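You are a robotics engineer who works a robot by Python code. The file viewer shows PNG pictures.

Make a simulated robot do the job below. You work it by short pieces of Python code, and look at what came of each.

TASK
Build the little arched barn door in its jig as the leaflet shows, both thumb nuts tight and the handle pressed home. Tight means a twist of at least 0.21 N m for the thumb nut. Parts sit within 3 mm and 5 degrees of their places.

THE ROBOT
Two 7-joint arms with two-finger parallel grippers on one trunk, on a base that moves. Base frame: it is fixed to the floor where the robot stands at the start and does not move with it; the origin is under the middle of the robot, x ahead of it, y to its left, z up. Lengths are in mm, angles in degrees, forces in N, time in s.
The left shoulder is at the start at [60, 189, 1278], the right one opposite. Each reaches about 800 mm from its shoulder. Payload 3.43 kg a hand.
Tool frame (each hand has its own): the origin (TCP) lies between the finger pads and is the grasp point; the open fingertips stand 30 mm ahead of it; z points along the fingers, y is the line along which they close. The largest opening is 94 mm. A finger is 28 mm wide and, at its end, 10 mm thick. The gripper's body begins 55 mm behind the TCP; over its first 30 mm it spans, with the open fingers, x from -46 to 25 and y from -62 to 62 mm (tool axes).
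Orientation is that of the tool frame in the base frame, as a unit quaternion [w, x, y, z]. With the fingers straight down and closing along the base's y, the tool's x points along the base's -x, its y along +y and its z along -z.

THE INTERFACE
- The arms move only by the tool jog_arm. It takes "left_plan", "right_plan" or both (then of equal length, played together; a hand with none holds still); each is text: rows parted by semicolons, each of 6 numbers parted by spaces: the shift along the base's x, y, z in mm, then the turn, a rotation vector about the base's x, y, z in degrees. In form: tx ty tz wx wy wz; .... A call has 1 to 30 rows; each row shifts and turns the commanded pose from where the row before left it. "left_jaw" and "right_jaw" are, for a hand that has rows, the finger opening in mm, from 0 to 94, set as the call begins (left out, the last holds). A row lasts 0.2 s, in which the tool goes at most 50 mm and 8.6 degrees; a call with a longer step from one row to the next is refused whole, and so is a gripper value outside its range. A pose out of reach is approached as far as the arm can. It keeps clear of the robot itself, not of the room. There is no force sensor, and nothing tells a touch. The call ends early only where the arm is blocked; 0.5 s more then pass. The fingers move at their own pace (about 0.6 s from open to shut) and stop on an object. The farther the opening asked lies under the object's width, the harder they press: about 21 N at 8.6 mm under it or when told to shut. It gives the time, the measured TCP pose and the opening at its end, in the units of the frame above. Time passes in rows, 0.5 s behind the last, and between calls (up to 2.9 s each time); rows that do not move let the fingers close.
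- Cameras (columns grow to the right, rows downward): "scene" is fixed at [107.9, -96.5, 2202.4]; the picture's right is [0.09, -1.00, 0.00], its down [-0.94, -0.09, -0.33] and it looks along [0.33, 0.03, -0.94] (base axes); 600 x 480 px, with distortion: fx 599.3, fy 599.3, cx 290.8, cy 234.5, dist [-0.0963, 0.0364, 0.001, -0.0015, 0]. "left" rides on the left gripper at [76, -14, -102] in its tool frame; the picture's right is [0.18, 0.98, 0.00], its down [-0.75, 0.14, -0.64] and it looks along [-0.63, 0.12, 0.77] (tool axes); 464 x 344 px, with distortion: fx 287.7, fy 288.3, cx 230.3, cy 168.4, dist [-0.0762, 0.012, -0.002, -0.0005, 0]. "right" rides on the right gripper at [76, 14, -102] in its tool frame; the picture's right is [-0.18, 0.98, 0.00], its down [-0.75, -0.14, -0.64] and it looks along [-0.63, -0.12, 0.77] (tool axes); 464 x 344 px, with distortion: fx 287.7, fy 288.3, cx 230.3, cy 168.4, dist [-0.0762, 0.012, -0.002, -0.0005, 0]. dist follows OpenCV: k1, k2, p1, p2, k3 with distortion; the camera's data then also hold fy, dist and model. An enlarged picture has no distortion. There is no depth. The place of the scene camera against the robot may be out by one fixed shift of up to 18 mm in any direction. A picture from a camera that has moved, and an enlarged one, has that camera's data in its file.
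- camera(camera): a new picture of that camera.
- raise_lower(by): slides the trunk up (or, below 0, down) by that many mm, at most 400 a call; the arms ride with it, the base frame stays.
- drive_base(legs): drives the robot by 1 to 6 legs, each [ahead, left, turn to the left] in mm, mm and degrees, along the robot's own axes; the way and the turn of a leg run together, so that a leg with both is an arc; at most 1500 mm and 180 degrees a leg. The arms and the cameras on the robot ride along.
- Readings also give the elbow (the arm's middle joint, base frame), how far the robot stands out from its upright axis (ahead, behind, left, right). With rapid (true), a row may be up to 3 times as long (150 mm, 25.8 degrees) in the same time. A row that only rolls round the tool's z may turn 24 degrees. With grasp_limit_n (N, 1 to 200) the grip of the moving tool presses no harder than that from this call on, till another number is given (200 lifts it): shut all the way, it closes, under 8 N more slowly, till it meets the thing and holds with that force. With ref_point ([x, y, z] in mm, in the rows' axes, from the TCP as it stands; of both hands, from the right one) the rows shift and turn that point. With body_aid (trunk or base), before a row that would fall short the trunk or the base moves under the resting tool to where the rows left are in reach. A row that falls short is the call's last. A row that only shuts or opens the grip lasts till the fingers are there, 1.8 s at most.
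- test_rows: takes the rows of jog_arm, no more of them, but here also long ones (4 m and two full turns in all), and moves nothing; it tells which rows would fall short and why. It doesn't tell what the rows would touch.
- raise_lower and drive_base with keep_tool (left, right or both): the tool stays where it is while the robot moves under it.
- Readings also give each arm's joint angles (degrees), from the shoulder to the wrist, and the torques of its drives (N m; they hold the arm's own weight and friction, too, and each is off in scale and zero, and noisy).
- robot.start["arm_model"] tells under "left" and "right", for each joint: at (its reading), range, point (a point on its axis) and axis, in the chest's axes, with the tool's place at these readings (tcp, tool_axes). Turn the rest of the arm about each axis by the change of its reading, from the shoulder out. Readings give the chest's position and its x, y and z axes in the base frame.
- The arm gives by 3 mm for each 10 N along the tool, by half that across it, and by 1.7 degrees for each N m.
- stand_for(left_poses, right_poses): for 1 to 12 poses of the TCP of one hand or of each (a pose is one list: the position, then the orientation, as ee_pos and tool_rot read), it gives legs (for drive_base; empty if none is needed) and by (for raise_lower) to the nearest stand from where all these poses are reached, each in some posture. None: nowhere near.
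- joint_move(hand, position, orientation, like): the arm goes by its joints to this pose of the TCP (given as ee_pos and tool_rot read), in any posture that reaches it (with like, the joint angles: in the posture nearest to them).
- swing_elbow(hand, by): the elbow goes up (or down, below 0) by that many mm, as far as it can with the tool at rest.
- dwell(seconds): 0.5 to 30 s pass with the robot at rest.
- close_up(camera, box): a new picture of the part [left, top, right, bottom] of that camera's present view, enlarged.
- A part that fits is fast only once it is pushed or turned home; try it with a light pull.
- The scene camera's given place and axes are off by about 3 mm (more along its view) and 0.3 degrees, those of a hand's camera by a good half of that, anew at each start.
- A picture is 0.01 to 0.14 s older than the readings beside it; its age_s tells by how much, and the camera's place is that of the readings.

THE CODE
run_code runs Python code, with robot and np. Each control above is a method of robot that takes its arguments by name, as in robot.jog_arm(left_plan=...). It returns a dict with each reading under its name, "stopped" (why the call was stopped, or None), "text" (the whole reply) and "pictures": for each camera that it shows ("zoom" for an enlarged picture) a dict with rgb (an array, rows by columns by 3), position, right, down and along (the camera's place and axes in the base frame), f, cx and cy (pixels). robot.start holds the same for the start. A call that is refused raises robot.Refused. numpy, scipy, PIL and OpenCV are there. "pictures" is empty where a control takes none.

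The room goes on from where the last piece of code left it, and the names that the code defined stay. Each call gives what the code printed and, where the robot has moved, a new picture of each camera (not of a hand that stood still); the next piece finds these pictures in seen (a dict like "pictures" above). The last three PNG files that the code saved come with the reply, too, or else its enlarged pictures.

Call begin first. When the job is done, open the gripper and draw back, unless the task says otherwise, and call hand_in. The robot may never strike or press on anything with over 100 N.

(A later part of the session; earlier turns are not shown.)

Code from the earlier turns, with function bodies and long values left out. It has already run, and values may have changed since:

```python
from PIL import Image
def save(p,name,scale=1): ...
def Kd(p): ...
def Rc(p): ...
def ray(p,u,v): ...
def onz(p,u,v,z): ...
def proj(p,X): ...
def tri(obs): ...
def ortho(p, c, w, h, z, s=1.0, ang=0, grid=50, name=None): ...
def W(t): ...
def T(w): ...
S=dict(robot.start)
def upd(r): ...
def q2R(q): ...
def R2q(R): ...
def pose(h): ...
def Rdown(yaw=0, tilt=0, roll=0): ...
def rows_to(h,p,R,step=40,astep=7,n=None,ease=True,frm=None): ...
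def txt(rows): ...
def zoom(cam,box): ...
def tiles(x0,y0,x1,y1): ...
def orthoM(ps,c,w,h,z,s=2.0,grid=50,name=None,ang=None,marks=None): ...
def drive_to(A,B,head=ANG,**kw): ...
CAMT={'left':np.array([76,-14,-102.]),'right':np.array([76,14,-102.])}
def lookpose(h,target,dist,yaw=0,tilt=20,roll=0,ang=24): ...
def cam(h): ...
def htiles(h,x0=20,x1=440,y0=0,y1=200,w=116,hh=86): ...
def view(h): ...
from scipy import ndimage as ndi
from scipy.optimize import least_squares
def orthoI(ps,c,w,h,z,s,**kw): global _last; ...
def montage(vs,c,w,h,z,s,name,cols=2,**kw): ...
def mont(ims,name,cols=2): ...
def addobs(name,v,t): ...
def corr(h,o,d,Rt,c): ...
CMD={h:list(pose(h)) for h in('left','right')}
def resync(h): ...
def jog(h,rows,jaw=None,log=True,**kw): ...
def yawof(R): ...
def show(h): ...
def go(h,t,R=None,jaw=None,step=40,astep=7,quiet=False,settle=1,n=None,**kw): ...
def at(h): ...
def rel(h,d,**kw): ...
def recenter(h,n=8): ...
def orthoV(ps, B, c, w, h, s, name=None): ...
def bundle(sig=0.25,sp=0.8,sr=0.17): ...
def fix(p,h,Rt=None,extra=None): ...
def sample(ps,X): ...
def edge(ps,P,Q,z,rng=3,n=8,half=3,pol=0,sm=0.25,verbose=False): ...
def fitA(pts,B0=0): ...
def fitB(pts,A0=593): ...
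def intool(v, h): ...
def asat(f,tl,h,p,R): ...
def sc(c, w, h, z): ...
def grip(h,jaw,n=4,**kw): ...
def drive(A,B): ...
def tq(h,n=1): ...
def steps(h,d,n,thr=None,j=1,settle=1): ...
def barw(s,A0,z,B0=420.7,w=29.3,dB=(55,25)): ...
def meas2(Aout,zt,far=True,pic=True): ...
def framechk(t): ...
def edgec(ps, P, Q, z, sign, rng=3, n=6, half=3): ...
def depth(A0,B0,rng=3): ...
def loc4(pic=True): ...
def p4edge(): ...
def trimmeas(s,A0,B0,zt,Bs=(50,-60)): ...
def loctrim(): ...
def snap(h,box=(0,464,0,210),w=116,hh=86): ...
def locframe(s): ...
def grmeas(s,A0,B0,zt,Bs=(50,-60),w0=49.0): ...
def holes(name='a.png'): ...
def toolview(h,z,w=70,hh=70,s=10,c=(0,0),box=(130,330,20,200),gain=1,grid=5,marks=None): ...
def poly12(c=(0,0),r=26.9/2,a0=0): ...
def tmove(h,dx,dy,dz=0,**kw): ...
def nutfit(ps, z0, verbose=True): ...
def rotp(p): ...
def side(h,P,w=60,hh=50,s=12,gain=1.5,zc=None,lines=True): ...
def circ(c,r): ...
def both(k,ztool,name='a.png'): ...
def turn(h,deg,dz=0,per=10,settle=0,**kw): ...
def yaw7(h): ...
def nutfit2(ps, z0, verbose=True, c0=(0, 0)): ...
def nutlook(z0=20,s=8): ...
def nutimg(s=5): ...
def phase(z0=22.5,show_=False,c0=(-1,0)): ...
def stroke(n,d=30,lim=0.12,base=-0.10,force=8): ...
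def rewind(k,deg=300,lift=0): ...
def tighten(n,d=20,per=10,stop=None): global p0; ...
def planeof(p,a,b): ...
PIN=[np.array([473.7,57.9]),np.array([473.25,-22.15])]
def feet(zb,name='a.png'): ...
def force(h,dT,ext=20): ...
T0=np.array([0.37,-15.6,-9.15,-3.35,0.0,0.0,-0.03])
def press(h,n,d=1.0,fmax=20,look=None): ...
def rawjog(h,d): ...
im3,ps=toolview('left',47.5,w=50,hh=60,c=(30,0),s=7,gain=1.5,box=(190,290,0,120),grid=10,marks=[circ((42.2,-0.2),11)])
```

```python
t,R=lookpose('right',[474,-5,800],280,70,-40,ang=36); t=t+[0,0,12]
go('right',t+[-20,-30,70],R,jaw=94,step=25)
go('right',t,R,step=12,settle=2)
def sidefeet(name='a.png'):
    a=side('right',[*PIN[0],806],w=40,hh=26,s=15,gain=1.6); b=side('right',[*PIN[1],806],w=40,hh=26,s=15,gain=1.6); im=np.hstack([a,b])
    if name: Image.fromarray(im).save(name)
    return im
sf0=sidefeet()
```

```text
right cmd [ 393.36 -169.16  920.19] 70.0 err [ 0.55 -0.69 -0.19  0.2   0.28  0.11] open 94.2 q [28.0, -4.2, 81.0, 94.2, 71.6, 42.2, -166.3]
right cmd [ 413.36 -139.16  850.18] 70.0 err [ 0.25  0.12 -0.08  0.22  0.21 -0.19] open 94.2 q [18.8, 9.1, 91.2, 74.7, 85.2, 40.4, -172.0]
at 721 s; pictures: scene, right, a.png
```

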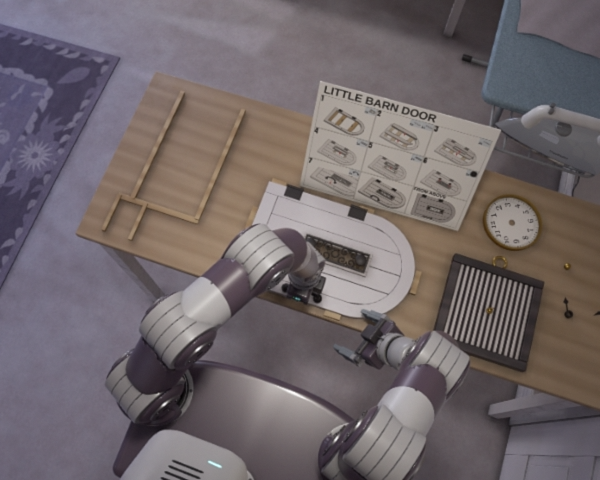

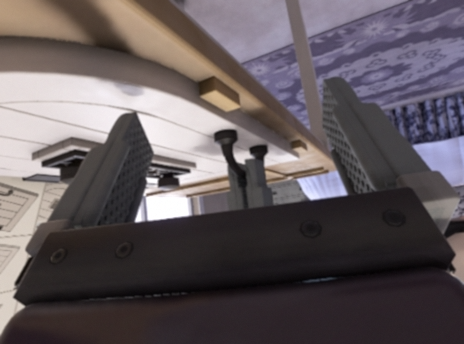

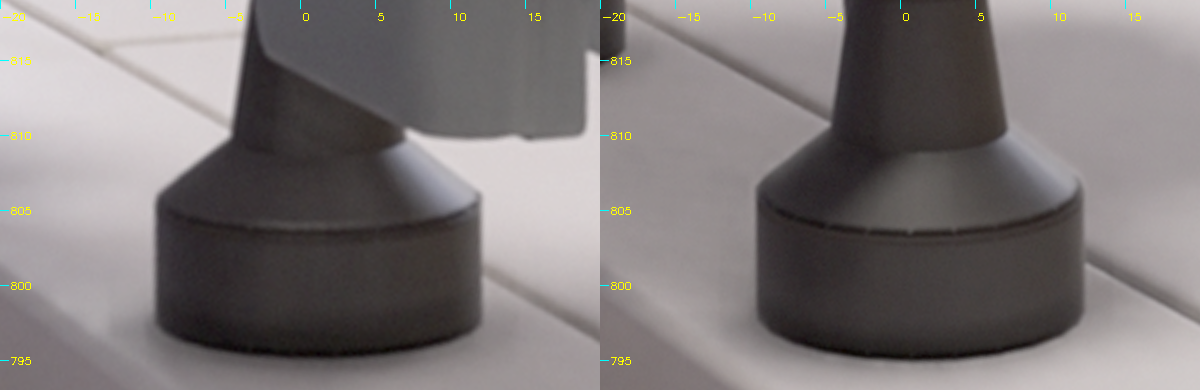

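```python
def footz():
    im=sidefeet(None); out=[]
    for j in (319,920):
        pr=im[:,j-15:j+15].astype(float).sum(2).mean(1); g=ndi.gaussian_filter1d(pr,2,order=1); i=300+np.argmax(g[300:385]); out.append(806+13-i/15)
    # reference: the seam line on the frame
    pr=im[:,1170:1180].astype(float).sum(2).mean(1); i=250+np.argmin(ndi.gaussian_filter1d(pr,2)[250:360]-ndi.gaussian_filter1d(pr,15)[250:360]); out.append(819-i/15)
    print('    foot front edges, seam:',np.round(out,2)); footz.im=im; return out
footz()
press('left',8,d=1.5,fmax=34,look=footz)
Image.fromarray(np.vstack([sf0,footz.im])).save('a.png')
```

```text
foot front edges, seam: [795.13 795.   798.6 ]
cmd z 850.8 read z 852.8  Fz 5.7 Fr -5.0  t1 0.20 8.4 
    foot front edges, seam: [795.   794.8  798.67]
cmd z 849.3 read z 852.8  Fz 10.7 Fr -4.1  t1 0.64 8.4 
    foot front edges, seam: [794.93 794.87 798.8 ]
cmd z 847.8 read z 852.8  Fz 19.7 Fr -4.7  t1 -0.20 8.4 
    foot front edges, seam: [795.   794.87 798.8 ]
cmd z 846.3 read z 852.8  Fz 20.4 Fr -5.5  t1 0.66 8.4 
    foot front edges, seam: [794.8  794.73 798.87]
cmd z 844.8 read z 852.7  Fz 25.9 Fr -6.8  t1 0.41 8.7 
    foot front edges, seam: [794.73 794.67 799.  ]
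cmd z 843.3 read z 851.6  Fz 24.2 Fr -4.6  t1 -0.38 8.7 
    foot front edges, seam: [794.73 794.6  798.93]
cmd z 841.8 read z 850.9  Fz 26.1 Fr -7.2  t1 0.46 8.7 
    foot front edges, seam: [794.67 794.53 798.8 ]
cmd z 840.3 read z 848.7  Fz 24.9 Fr -5.0  t1 0.99 8.4 
    foot front edges, seam: [794.67 794.67 798.87]
at 726 s; pictures: scene, left, a.png
```

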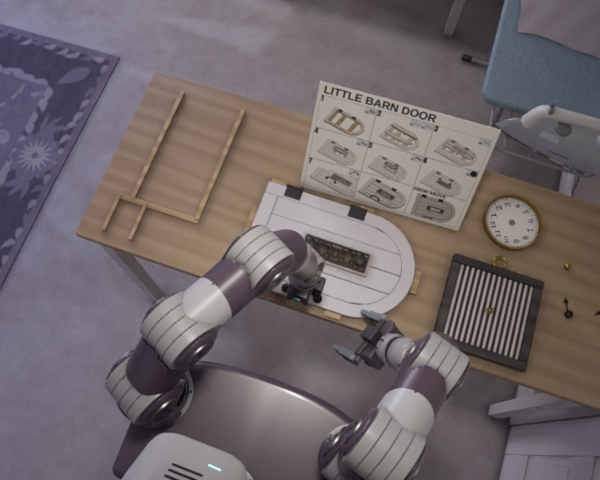

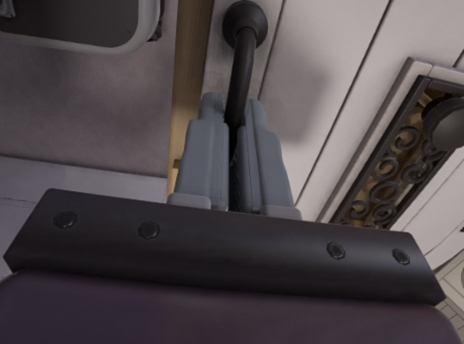

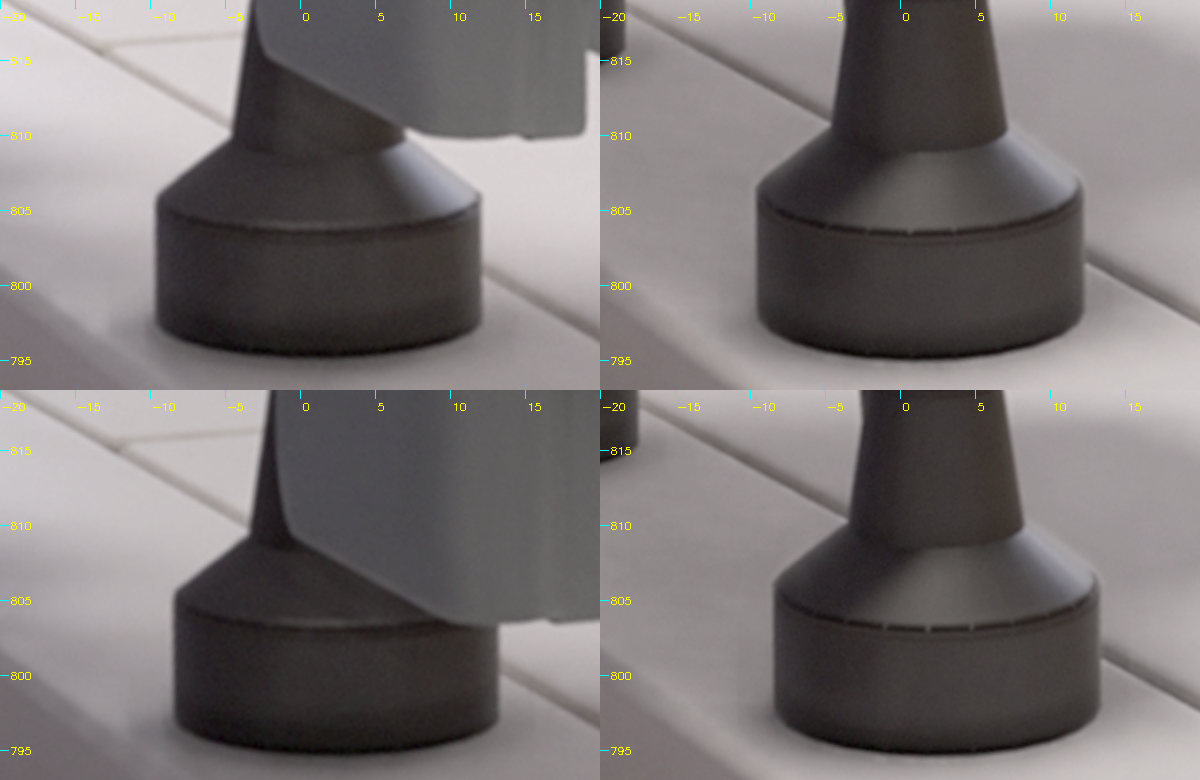

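```python
rawjog('left',[0,0,4]); rawjog('left',[0,0,3.5]); print(at('left'),pose('left')[0][2],force('left',np.array(S['left_joint torques'])-T0)); footz(); a=footz.im
for i in range(4):
    rawjog('left',[0,0,1]); F=force('left',np.array(S['left_joint torques'])-T0); print(at('left'),pose('left')[0][2],F); footz()
    if F[0]<-5: break
Image.fromarray(np.vstack([a,footz.im])).save('a.png')
```

```text
[474.4  14.4 847.8] 848.5 [3.14 0.13]
    foot front edges, seam: [795.07 795.   798.47]
[474.4  14.4 848.8] 848.5 [-4.65  1.89]
    foot front edges, seam: [795.13 795.13 798.47]
[474.4  14.4 849.8] 848.5 [-9.38  3.41]
    foot front edges, seam: [795.2  795.13 798.53]
at 728 s; pictures: scene, a.png
```

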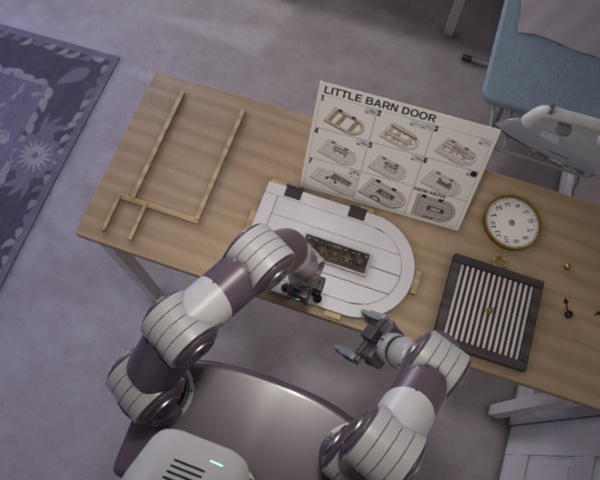

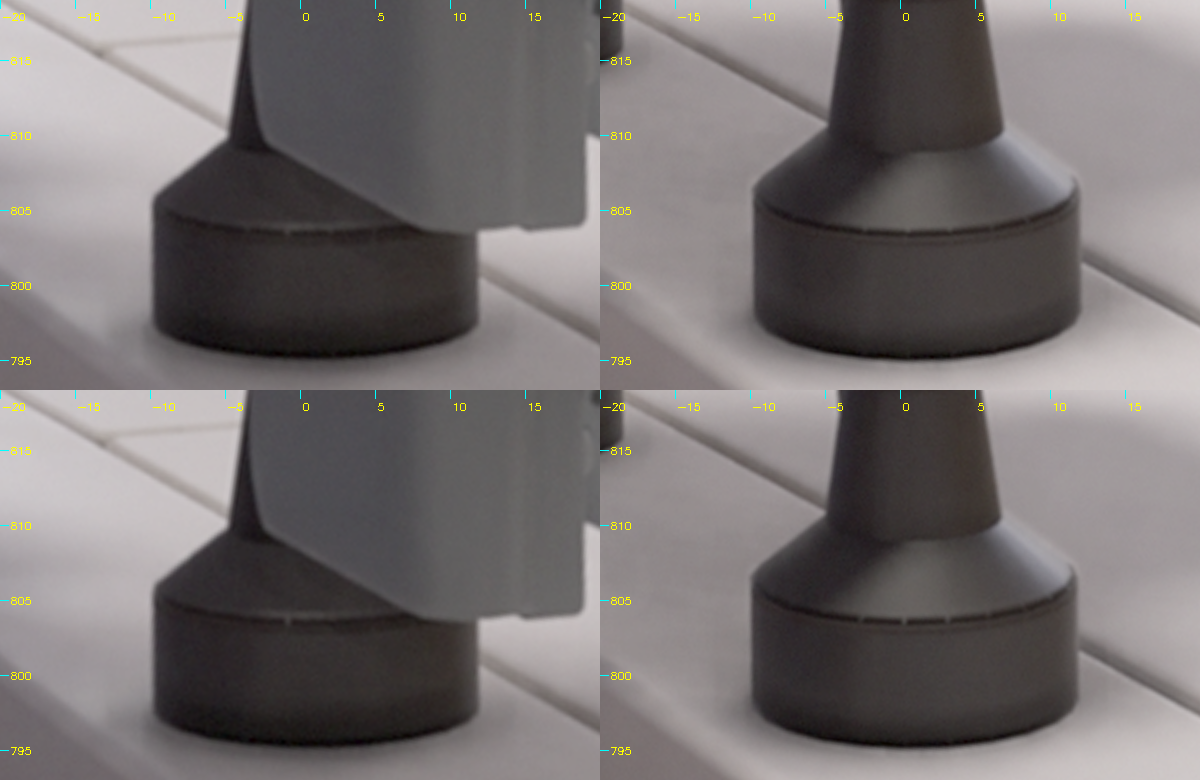

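```python
rawjog('left',[0,0,-1.5])
grip('left',26,4)
rel('left',[0,0,34],step=7)
grip('left',0,5)
go('left',[474.2,17.8,876],step=3,settle=2)
T0=tq('left',4); print(T0)
footz(); a=footz.im
Image.fromarray(side('right',[473.5,18,825],w=100,hh=70,s=9,gain=1.6)).save('b.png')
press('left',10,d=1.5,fmax=6)
```

```text
left cmd [474.4  14.4 848.3] -90.2 err [-2.27  1.07  0.7  -0.09  0.07 -0.08] open 26.3 q [-28.3, 40.1, 35.7, 89.1, 0.0, 15.1, -62.0]
left cmd [474.4  14.4 882.3] -90.2 err [-1.41 -0.78  0.6   0.    0.   -0.08] open 26.3 q [-28.5, 34.7, 34.6, 92.4, 0.0, 18.3, -61.8]
left cmd [474.4  14.4 882.3] -90.2 err [-1.7  -0.85  0.7   0.16  0.02 -0.08] open 0.3 q [-28.5, 34.7, 34.5, 92.4, 0.0, 18.4, -61.8]
left cmd [474.2  17.8 876. ] -90.2 err [-1.2  -0.47  0.4   0.16  0.02 -0.08] open 0.3 q [-28.0, 35.5, 34.9, 92.0, 0.0, 17.6, -62.3]
[  0.34 -15.02  -8.88  -3.26  -0.02  -0.    -0.03]
    foot front edges, seam: [795.27 795.2  798.73]
cmd z 874.5 read z 873.0  Fz 0.1 Fr -0.1  t1 0.25 0.3 
cmd z 873.0 read z 873.0  Fz 0.9 Fr -0.2  t1 0.16 0.3 
cmd z 871.5 read z 873.3  Fz 2.7 Fr 0.8  t1 -0.40 0.3 
cmd z 870.0 read z 873.2  Fz 5.0 Fr 0.8  t1 0.03 0.3 
cmd z 868.5 read z 873.1  Fz 12.2 Fr -0.8  t1 -1.46 0.3
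at 738 s; pictures: scene, left, b.png
```

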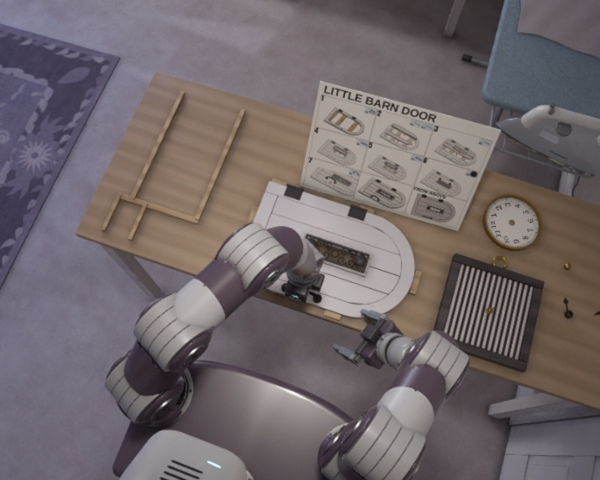

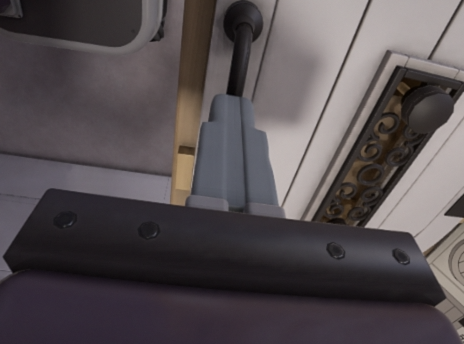

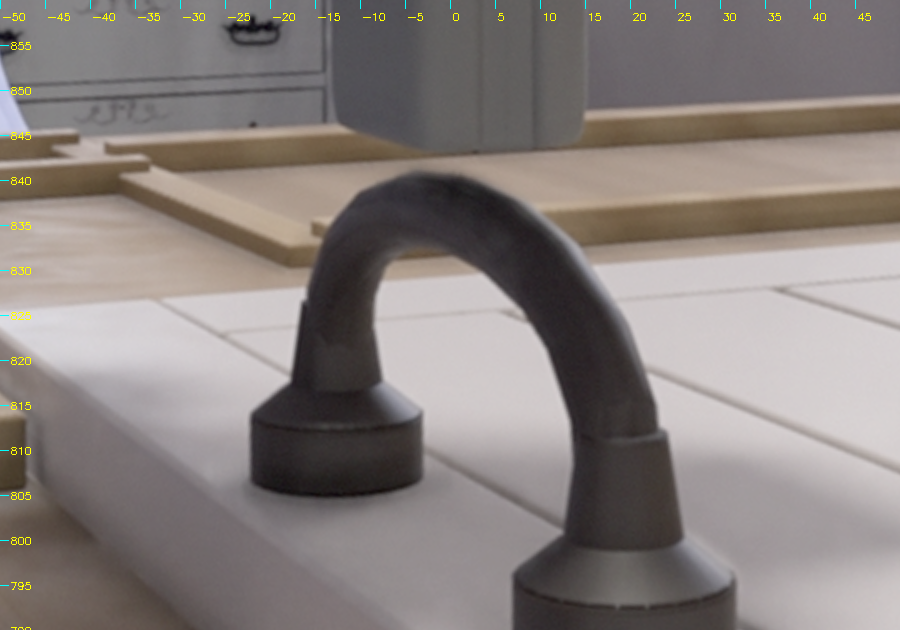

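```python
press('left',5,d=2.0,fmax=43,look=footz)
b=footz.im
rawjog('left',[0,0,6]); rawjog('left',[0,0,6]); rawjog('left',[0,0,15]); resync('left')
footz()
Image.fromarray(np.vstack([a,b,footz.im])).save('a.png')
```

```text
cmd z 866.5 read z 873.1  Fz 15.9 Fr -3.0  t1 -0.72 0.3 
    foot front edges, seam: [795.07 794.87 798.8 ]
cmd z 864.5 read z 873.0  Fz 21.2 Fr -2.2  t1 -0.27 0.3 
    foot front edges, seam: [795.   794.93 798.87]
cmd z 862.5 read z 872.9  Fz 27.0 Fr -2.8  t1 -0.44 0.3 
    foot front edges, seam: [794.87 794.8  798.93]
cmd z 860.5 read z 872.9  Fz 32.7 Fr -3.5  t1 -0.60 0.3 
    foot front edges, seam: [794.73 794.67 799.  ]
cmd z 858.5 read z 872.8  Fz 38.8 Fr -4.5  t1 -0.74 0.3 
    foot front edges, seam: [794.6  794.53 799.  ]
    foot front edges, seam: [794.93 794.87 798.4 ]
at 742 s; pictures: scene, left, a.png
```

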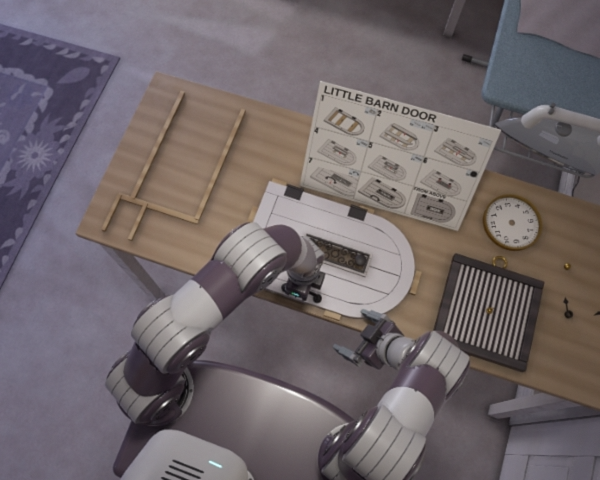

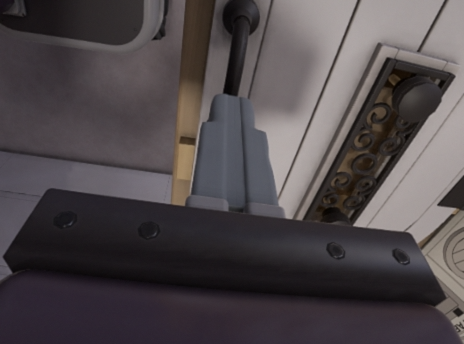

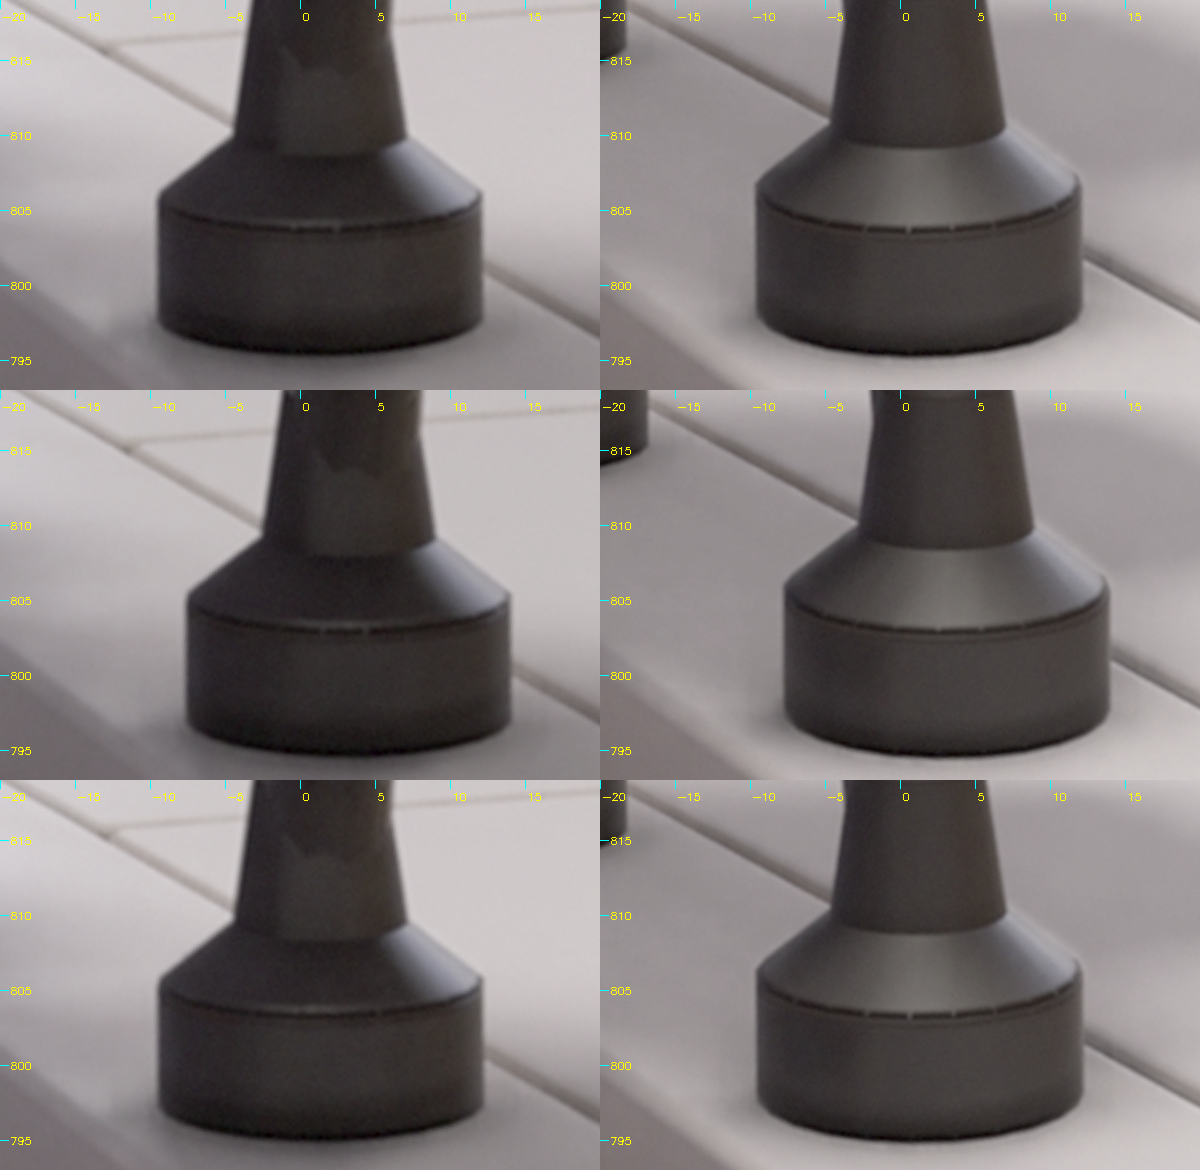

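```python
grip('left',60,1); rel('left',[0,0,50],step=15); go('left',[500,330,960],step=30)
sr=snap('right',(180,320,100,190),78,58)
t=sc((474,18),200,80,798); ref7=t
rail_s=[fitA(np.r_[edge(t,(489.8,110),(489.8,85),798,pol='dark',rng=3),edge(t,(489.8,-45),(489.8,-75),798,pol='dark',rng=3)],18)]
print('scene seam',rail_s); o=feet(798,'b.png'); fs_=o+np.array(PIN)
rail_r=fitA(np.r_[edge(sr,(489.8,-45),(489.8,-62),798,pol='dark',rng=3,sm=0.15),edge(sr,(489.8,40),(489.8,28),798,pol='dark',rng=3,sm=0.15,n=4)],18); print('right seam',rail_r)
camp=T(sr[0]['position']); print('cam',camp)
for k,P in enumerate(PIN):
    a0=np.degrees(np.arctan2(camp[1]-P[1],camp[0]-P[0])); pts=[]; rs=np.arange(5,19,0.05)
    for a in np.radians(a0+np.arange(-70,71,5.0)):
        X=np.stack([P[0]+rs*np.cos(a),P[1]+rs*np.sin(a),np.full(len(rs),798.)],-1)
        g=ndi.gaussian_filter1d(sample(sr,X).sum(1),5,order=1,mode='nearest'); pts.append(X[np.argmax(g),:2])
    pts=np.array(pts); s_=least_squares(lambda c:np.linalg.norm(pts-c,axis=1)-10.9,P,loss='cauchy',f_scale=0.2)
    def dist(r,c): return r[0]-np.tan(np.radians(r[1]))*(c[1]-18)-c[0]
    print('foot',k,s_.x,'res %.2f'%np.median(abs(s_.fun)),'to seam: side %.2f scene %.2f'%(dist(rail_r,s_.x),dist(rail_s[0],fs_[k])),' side slope %.2f per mm gap'%((P[0]-camp[0])/(camp[2]-798)))
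_=orthoM(sr,(474,18),160,70,798,s=7,grid=10,name='a.png')
```

```text
left cmd [473.42  17.74 885.2 ] -90.2 err [-0.14  0.17  0.3   0.13 -0.39 -0.16] open 59.6 q [-28.1, 34.0, 34.7, 92.8, -1.3, 18.3, -61.0]
left cmd [473.42  17.74 935.2 ] -90.2 err [-0.9  -0.53  0.6   0.13 -0.39 -0.16] open 59.6 q [-28.4, 26.6, 32.3, 97.0, -1.0, 24.1, -61.0]
left cmd [500. 330. 960.] -90.2 err [-1.12  0.12  1.5  -0.21 -0.27 -0.16] open 59.6 q [21.7, 24.6, 30.1, 96.5, 0.2, 28.6, -112.2]
scene seam [array([490.08,  -0.4 ,   0.02,  16.  ])]
foot [474.26  58.4 ] off [0.56 0.5 ] resid 0.03
foot [473.67 -21.64] off [0.42 0.51] resid 0.03
right seam [490.38   0.21   0.02  11.  ]
cam [ 358.18 -250.39  879.79]
foot 0 [475.01  56.92] res 0.08 to seam: side 15.23 scene 16.10  side slope 1.41 per mm gap
foot 1 [475.09 -21.66] res 0.05 to seam: side 15.44 scene 16.13  side slope 1.41 per mm gap
at 747 s; pictures: scene, left, b.png, a.png
```

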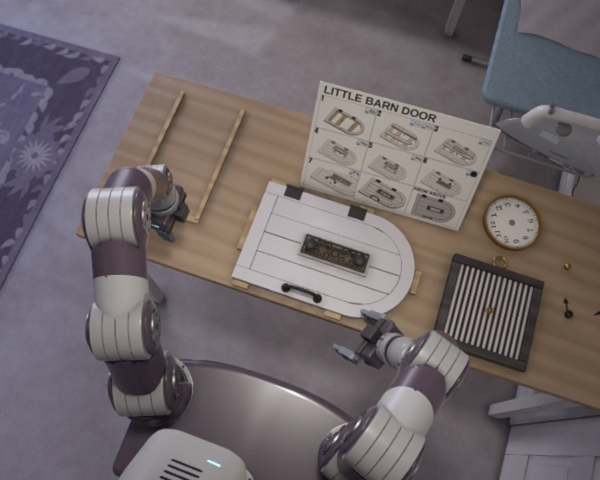

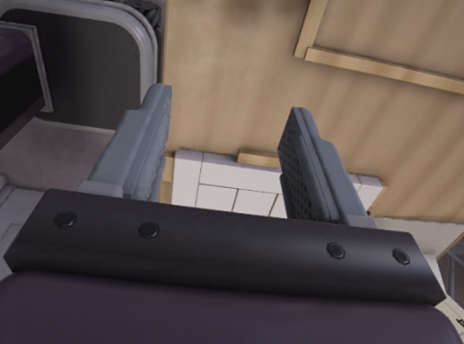

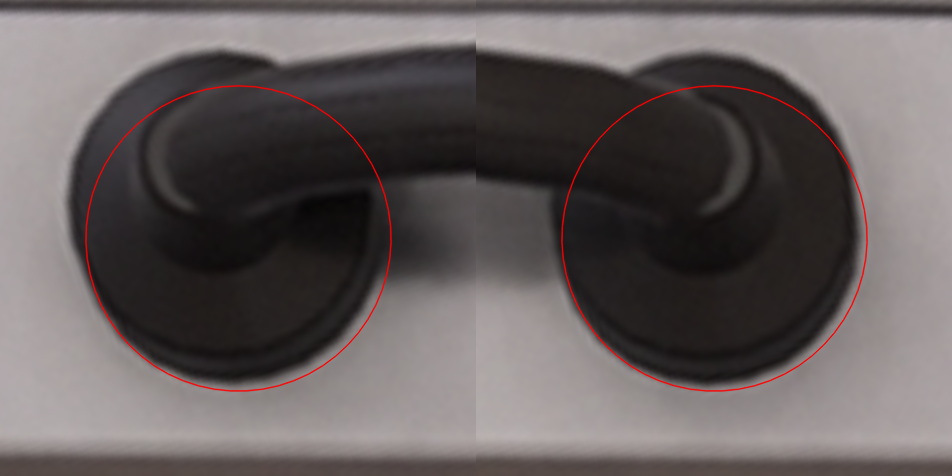

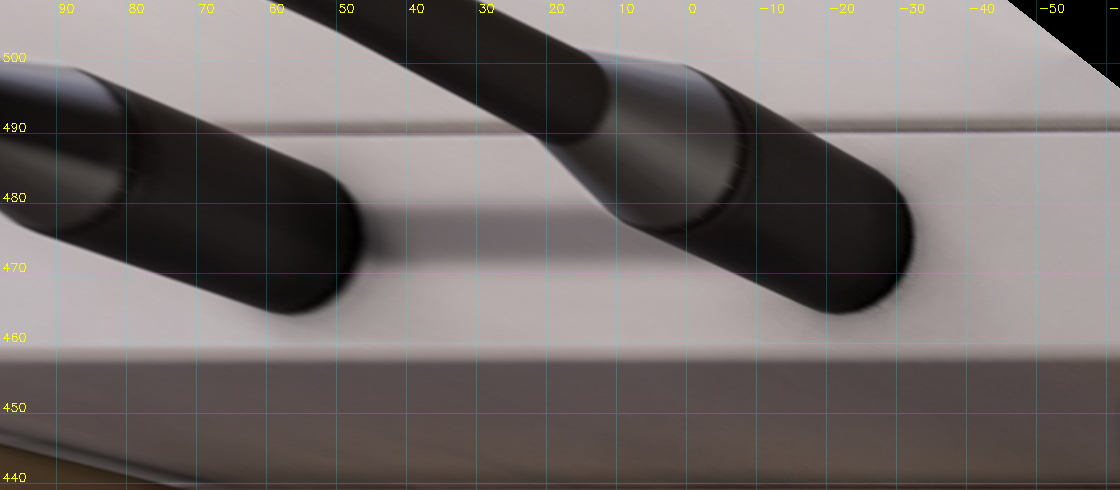

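```python
go('left',[474,18,935],Rdown(-90.4),jaw=28,step=30)
go('left',[474.6,18.4,880],step=12,settle=1)
go('left',[474.6,18.4,858],step=5,settle=2)
im,ps=toolview('left',858-806,w=50,hh=110,s=6,gain=1.5,box=(170,290,0,200),grid=10,marks=[circ((40,0),11),circ((-40,0),11)])
Image.fromarray(im).save('b.png')
```

```text
left cmd [474.  18. 935.] -90.4 err [-2.37 -4.3   2.2  -0.08 -0.09  0.03] open 27.8 q [-28.3, 26.2, 32.7, 96.8, -0.1, 24.2, -61.9]
left cmd [474.6  18.4 880. ] -90.4 err [ 0.03 -0.98  2.6  -0.01  0.    0.03] open 27.8 q [-27.9, 34.5, 35.2, 92.0, -0.2, 18.2, -62.2]
left cmd [474.6  18.4 858. ] -90.4 err [-1.06 -0.73  0.4  -0.08 -0.09  0.03] open 27.8 q [-27.8, 38.0, 36.2, 89.8, -0.2, 15.8, -62.3]
at 754 s; pictures: scene, left, b.png
```

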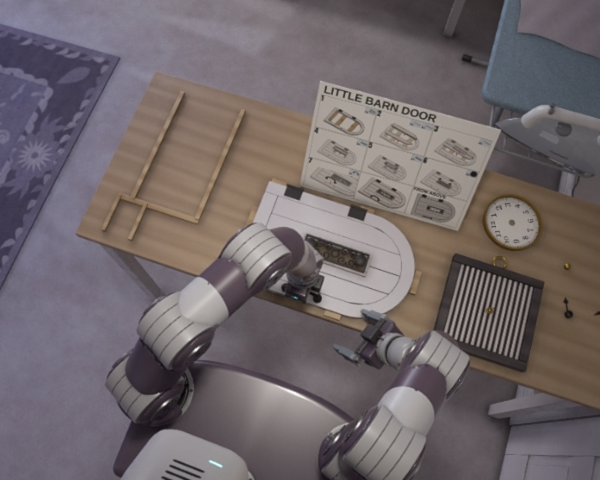

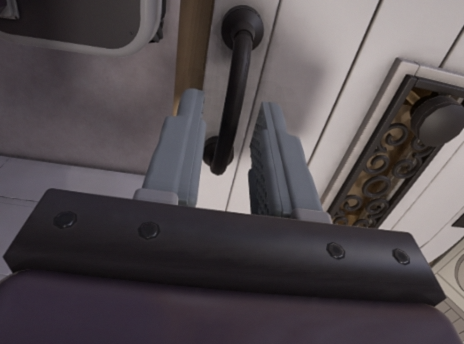

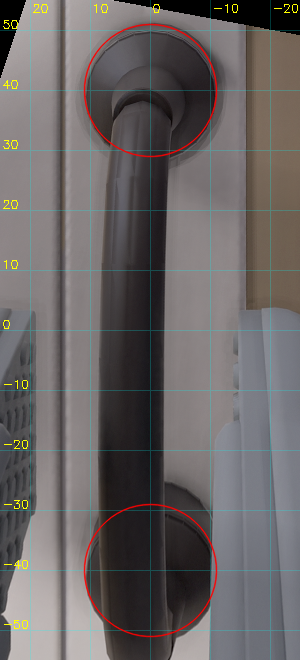

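```python
T0=tq('left',4)
grip('left',0,6)
wide=lambda: side('right',[*PIN[1]+[-10,0],800],w=70,hh=50,s=9,gain=1.4)
f0=footz(); a=wide()
for i in range(6):
    rawjog('left',[0,0,1]); F=force('left',np.array(S['left_joint torques'])-T0); print(at('left'),pose('left')[0][2],F); f1=footz()
    if f1[1]-f0[1]>0.9 or F[0]<-11: break
b=wide(); n_up=i+1
for j in range(n_up): rawjog('left',[0,0,-1])
rawjog('left',[0,0,-2]); rawjog('left',[0,0,-3]); print(force('left',np.array(S['left_joint torques'])-T0)); rawjog('left',[0,0,4]); footz(); c=wide()
mont([a,b,c],'a.png',3)
```

```text
left cmd [474.6  18.4 858. ] -90.4 err [-1.23 -0.88  0.7   0.16  0.02  0.03] open 8.7 q [-27.9, 37.9, 36.2, 89.9, -0.2, 15.9, -62.2]
    foot front edges, seam: [795.27 795.2  798.73]
[474.6  18.4 859. ] 858.7 [-4.44  0.51]
    foot front edges, seam: [795.4  795.27 798.8 ]
[474.6  18.4 860. ] 858.7 [-5.34 -2.64]
    foot front edges, seam: [795.33 795.2  798.73]
[474.6  18.4 861. ] 860.1 [-6.69 -1.85]
    foot front edges, seam: [796.47 796.4  799.8 ]
[14.61 -3.9 ]
    foot front edges, seam: [795.33 795.13 799.07]
at 761 s; pictures: scene, left, a.png
```

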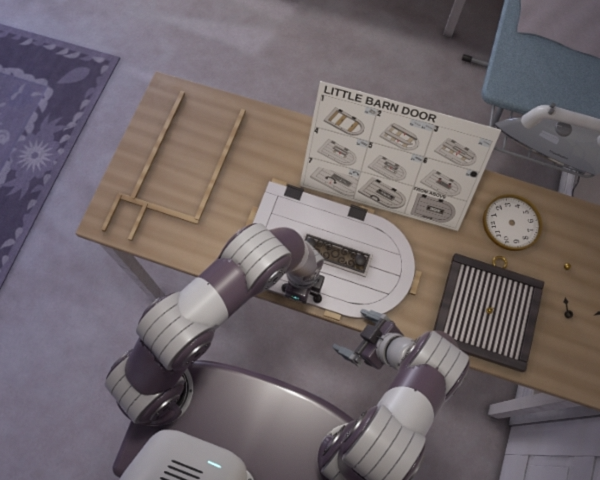

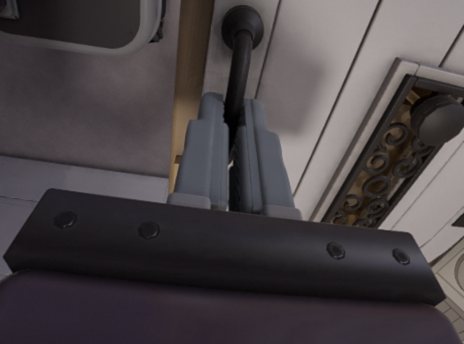

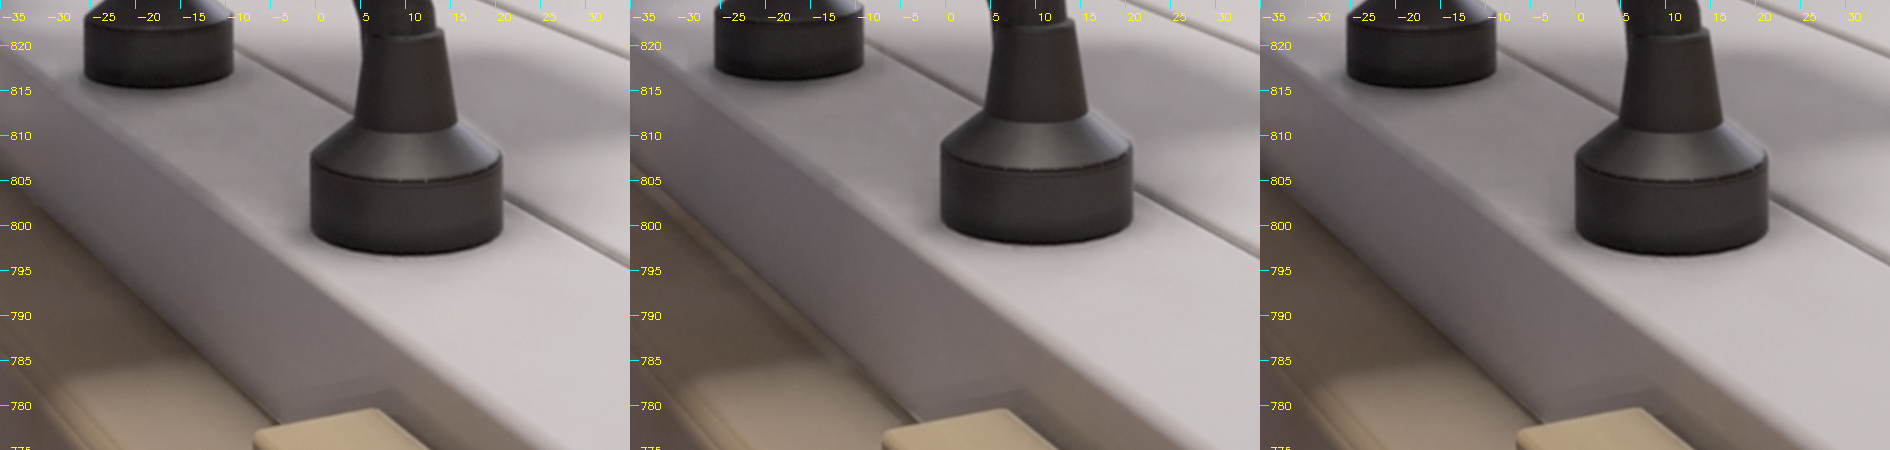

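```python
grip('left',40,4)
rel('left',[0,0,30],step=8); rel('left',[0,0,50],step=20)
go('left',[430,330,1000],jaw=94,step=30)
t,R=lookpose('right',[593,-40,812],330,40,-40,ang=33); t=t+[0,0,8]; print(t)
rel('right',[0,0,25],step=12)
rows=rows_to('right',W(t),R,frm=CMD['right']); print(robot.test_rows(right_plan=txt(rows))['text'])
t=sc((593,-20),460,300,798); fin=t
_=orthoM(t,(593,-20),460,300,798,s=2.6,name='a.png',grid=0)
framechk(t)
for nm,A0,B1,B2 in[('P1/P4',540.4,140,-165),('P4/P2',593.3,145,70),('P4/P2 r',593,-125,-185),('P2/P3',645.5,140,80),('P2/P3 r',645.3,-120,-170)]: print(nm,fitA(edge(t,(A0,B1),(A0,B2),798,pol='dark',rng=3)))
```

```text
left cmd [474.6  18.4 857. ] -90.4 err [-0.68 -1.05  1.6  -0.4  -0.13  0.12] open 39.5 q [-27.9, 38.0, 36.3, 89.9, 0.9, 15.4, -63.3]
left cmd [474.6  18.4 887. ] -90.4 err [-0.33 -0.35  0.2  -0.4  -0.13  0.12] open 39.5 q [-27.8, 33.5, 35.3, 92.6, 0.7, 18.2, -63.2]
left cmd [474.6  18.4 937. ] -90.4 err [ 0.64  0.72 -0.6  -0.4  -0.13  0.12] open 39.5 q [-27.6, 26.1, 32.9, 96.6, 0.6, 23.9, -63.3]
left cmd [ 430.  330. 1000.] -90.4 err [-1.63 -2.95  2.2  -0.49 -0.06  0.12] open 93.8 q [26.3, 9.1, 32.6, 111.2, 1.1, 27.1, -117.5]
[ 437.03 -150.53  886.81]
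right cmd [ 413.36 -139.16  875.18] 70.0 err [ 0.55  2.67  0.62  0.3   0.28 -0.15] open 94.2 q [18.6, 4.8, 87.6, 81.6, 84.3, 40.4, -170.5]
every row is in reach
near seam [489.96  -0.29   0.01   7.  ] far seam [695.74  -0.33   0.01   8.  ]
far out [727.41  -0.34   0.01   8.  ] left out [191.97  -0.3    0.02   8.  ]
P1/P4 [540.57  -0.27   0.01   8.  ]
P4/P2 [593.44  -0.34   0.03   8.  ]
P4/P2 r [593.54  -0.32   0.03   8.  ]
P2/P3 [645.74  -0.31   0.01   8.  ]
P2/P3 r [645.73  -0.32   0.02   8.  ]
at 768 s; pictures: scene, right, left, a.png
```

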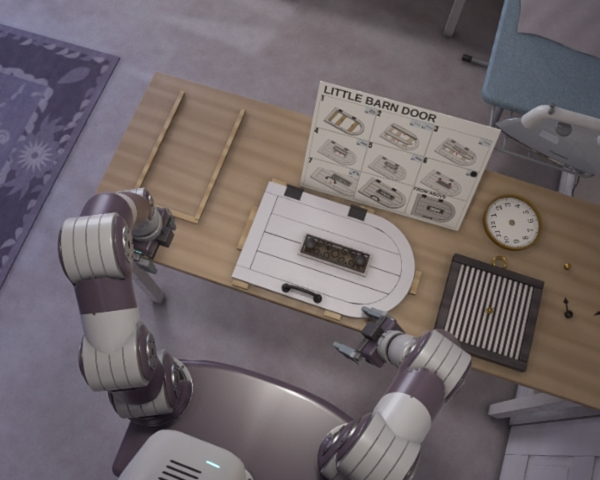

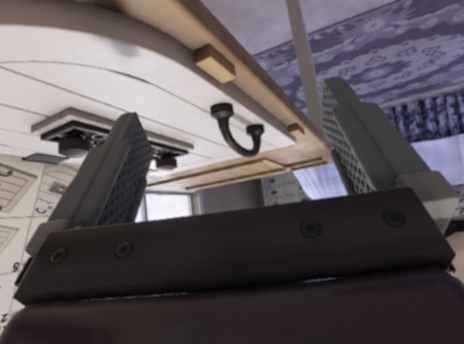

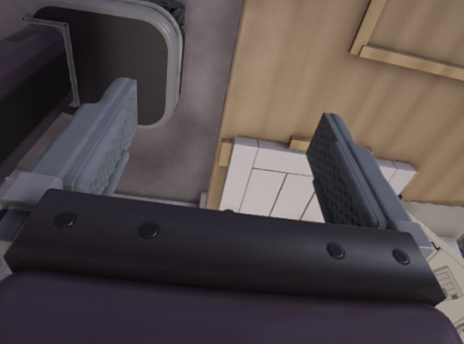

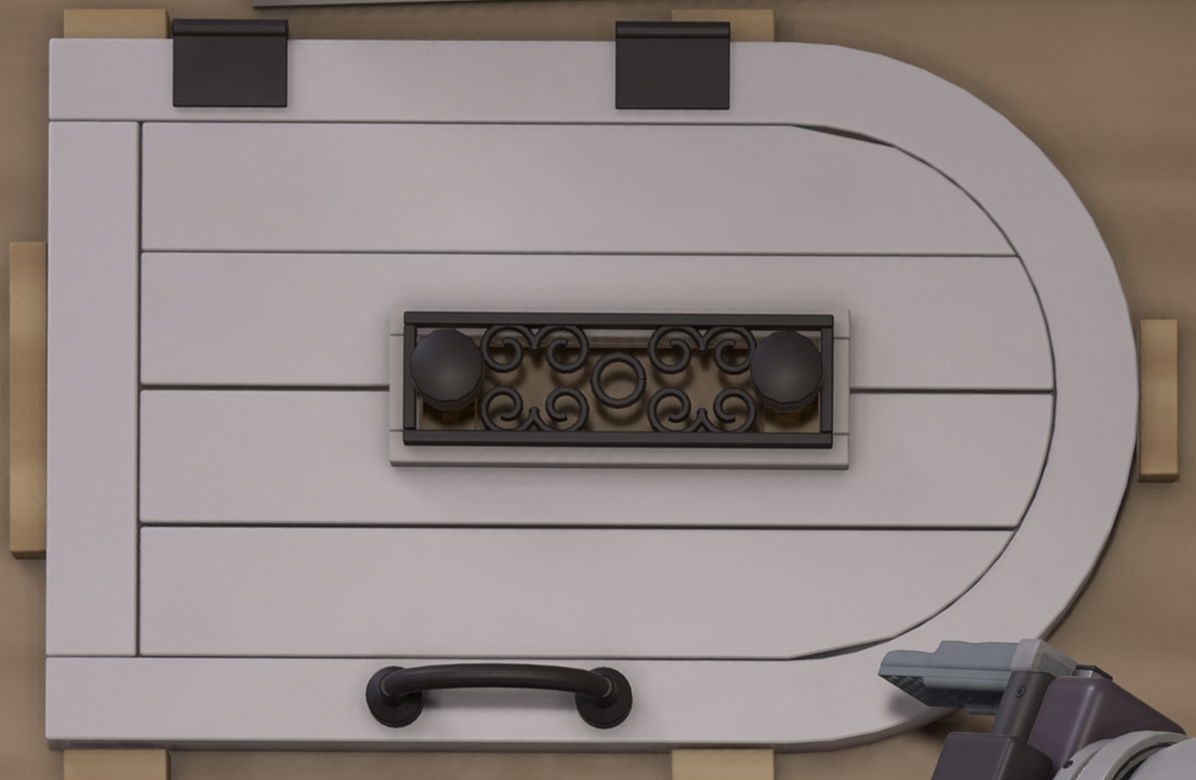

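```python
go('right',t_:=np.array([437.0,-150.5,887.0]),R,step=12,settle=2)
z=zoom('right',[135,75,325,216])
Image.fromarray((255*(z['rgb'][::-1,::-1]/255.)**(1/1.3)).astype(np.uint8)).resize((1160,860),Image.LANCZOS).save('a.png')
rel('right',[-30,-60,100],step=25)
r=upd(robot.joint_move(hand='right',position=[float(x) for x in W([360,-330,1040])],orientation=R2q(Rdown(0)),like=[35,10,30,110,0,30,-35])); resync('right'); show('right')
grip('right',94,2)
z=zoom('scene',[200,70,600,390]); save(z,'b.png',1.5)
```

```text
right cmd [ 437.  -150.5  887. ] 40.0 err [-0.17  2.06 -0.3   0.51  0.14  0.11] open 94.2 q [14.3, -7.9, 96.3, 87.0, 120.3, 37.8, -173.2]
right cmd [ 407.  -210.5  987. ] 40.0 err [-0.36  2.81  0.4   0.5   0.02 -0.04] open 94.2 q [34.1, -15.2, 74.2, 111.7, 94.3, 38.7, -165.0]
right cmd [ 360.16 -330.39 1039.5 ] 0.2 err [-0.36  2.81  0.4   0.5   0.02 -0.04] open 94.2 q [34.2, -3.2, 35.2, 121.8, 0.5, 26.2, -34.8]
right cmd [ 360.16 -330.39 1039.5 ] 0.2 err [-0.02  0.1   0.1   0.    0.    0.  ] open 94.2 q [34.1, -3.2, 35.2, 121.8, 0.4, 26.1, -34.7]
at 775 s; pictures: scene, right, a.png, b.png
```

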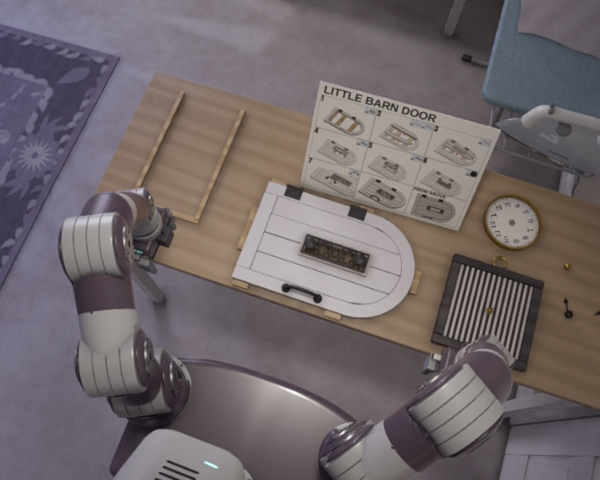

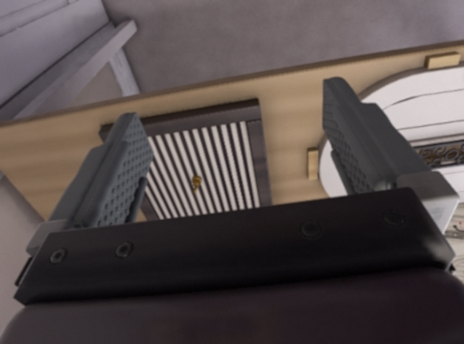

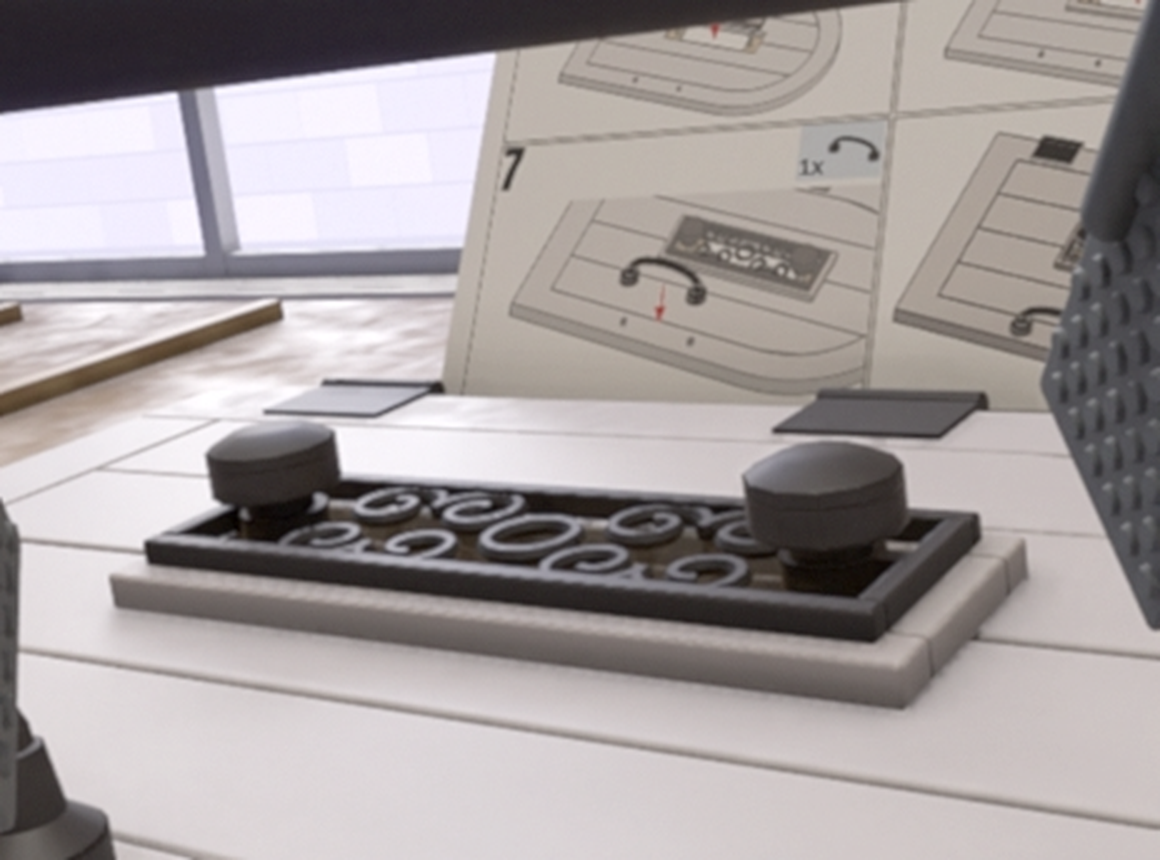

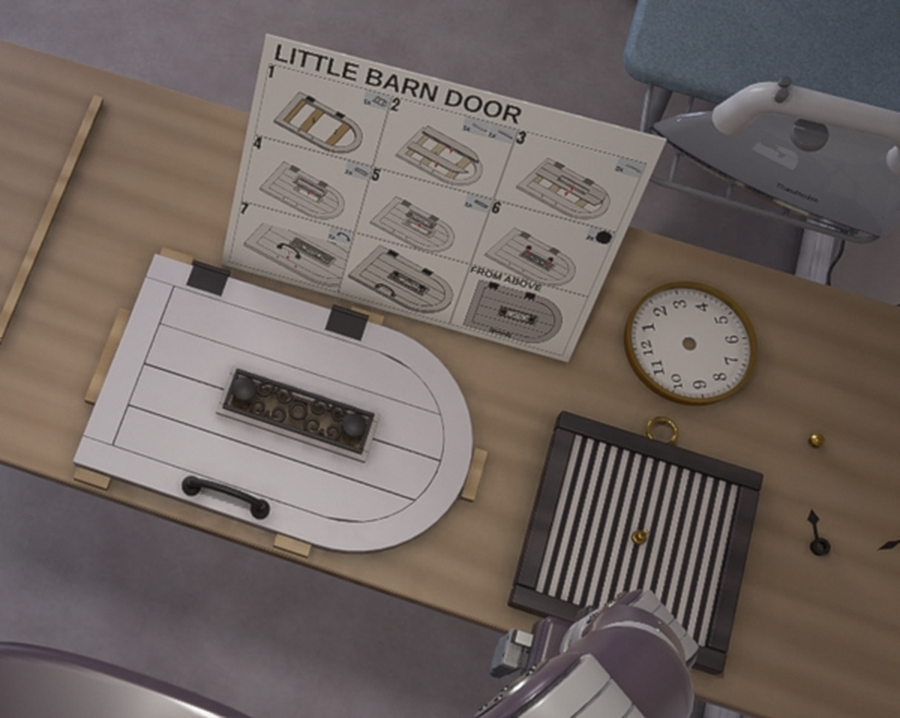

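Request:
hand_in()

```text
Handed in.
```

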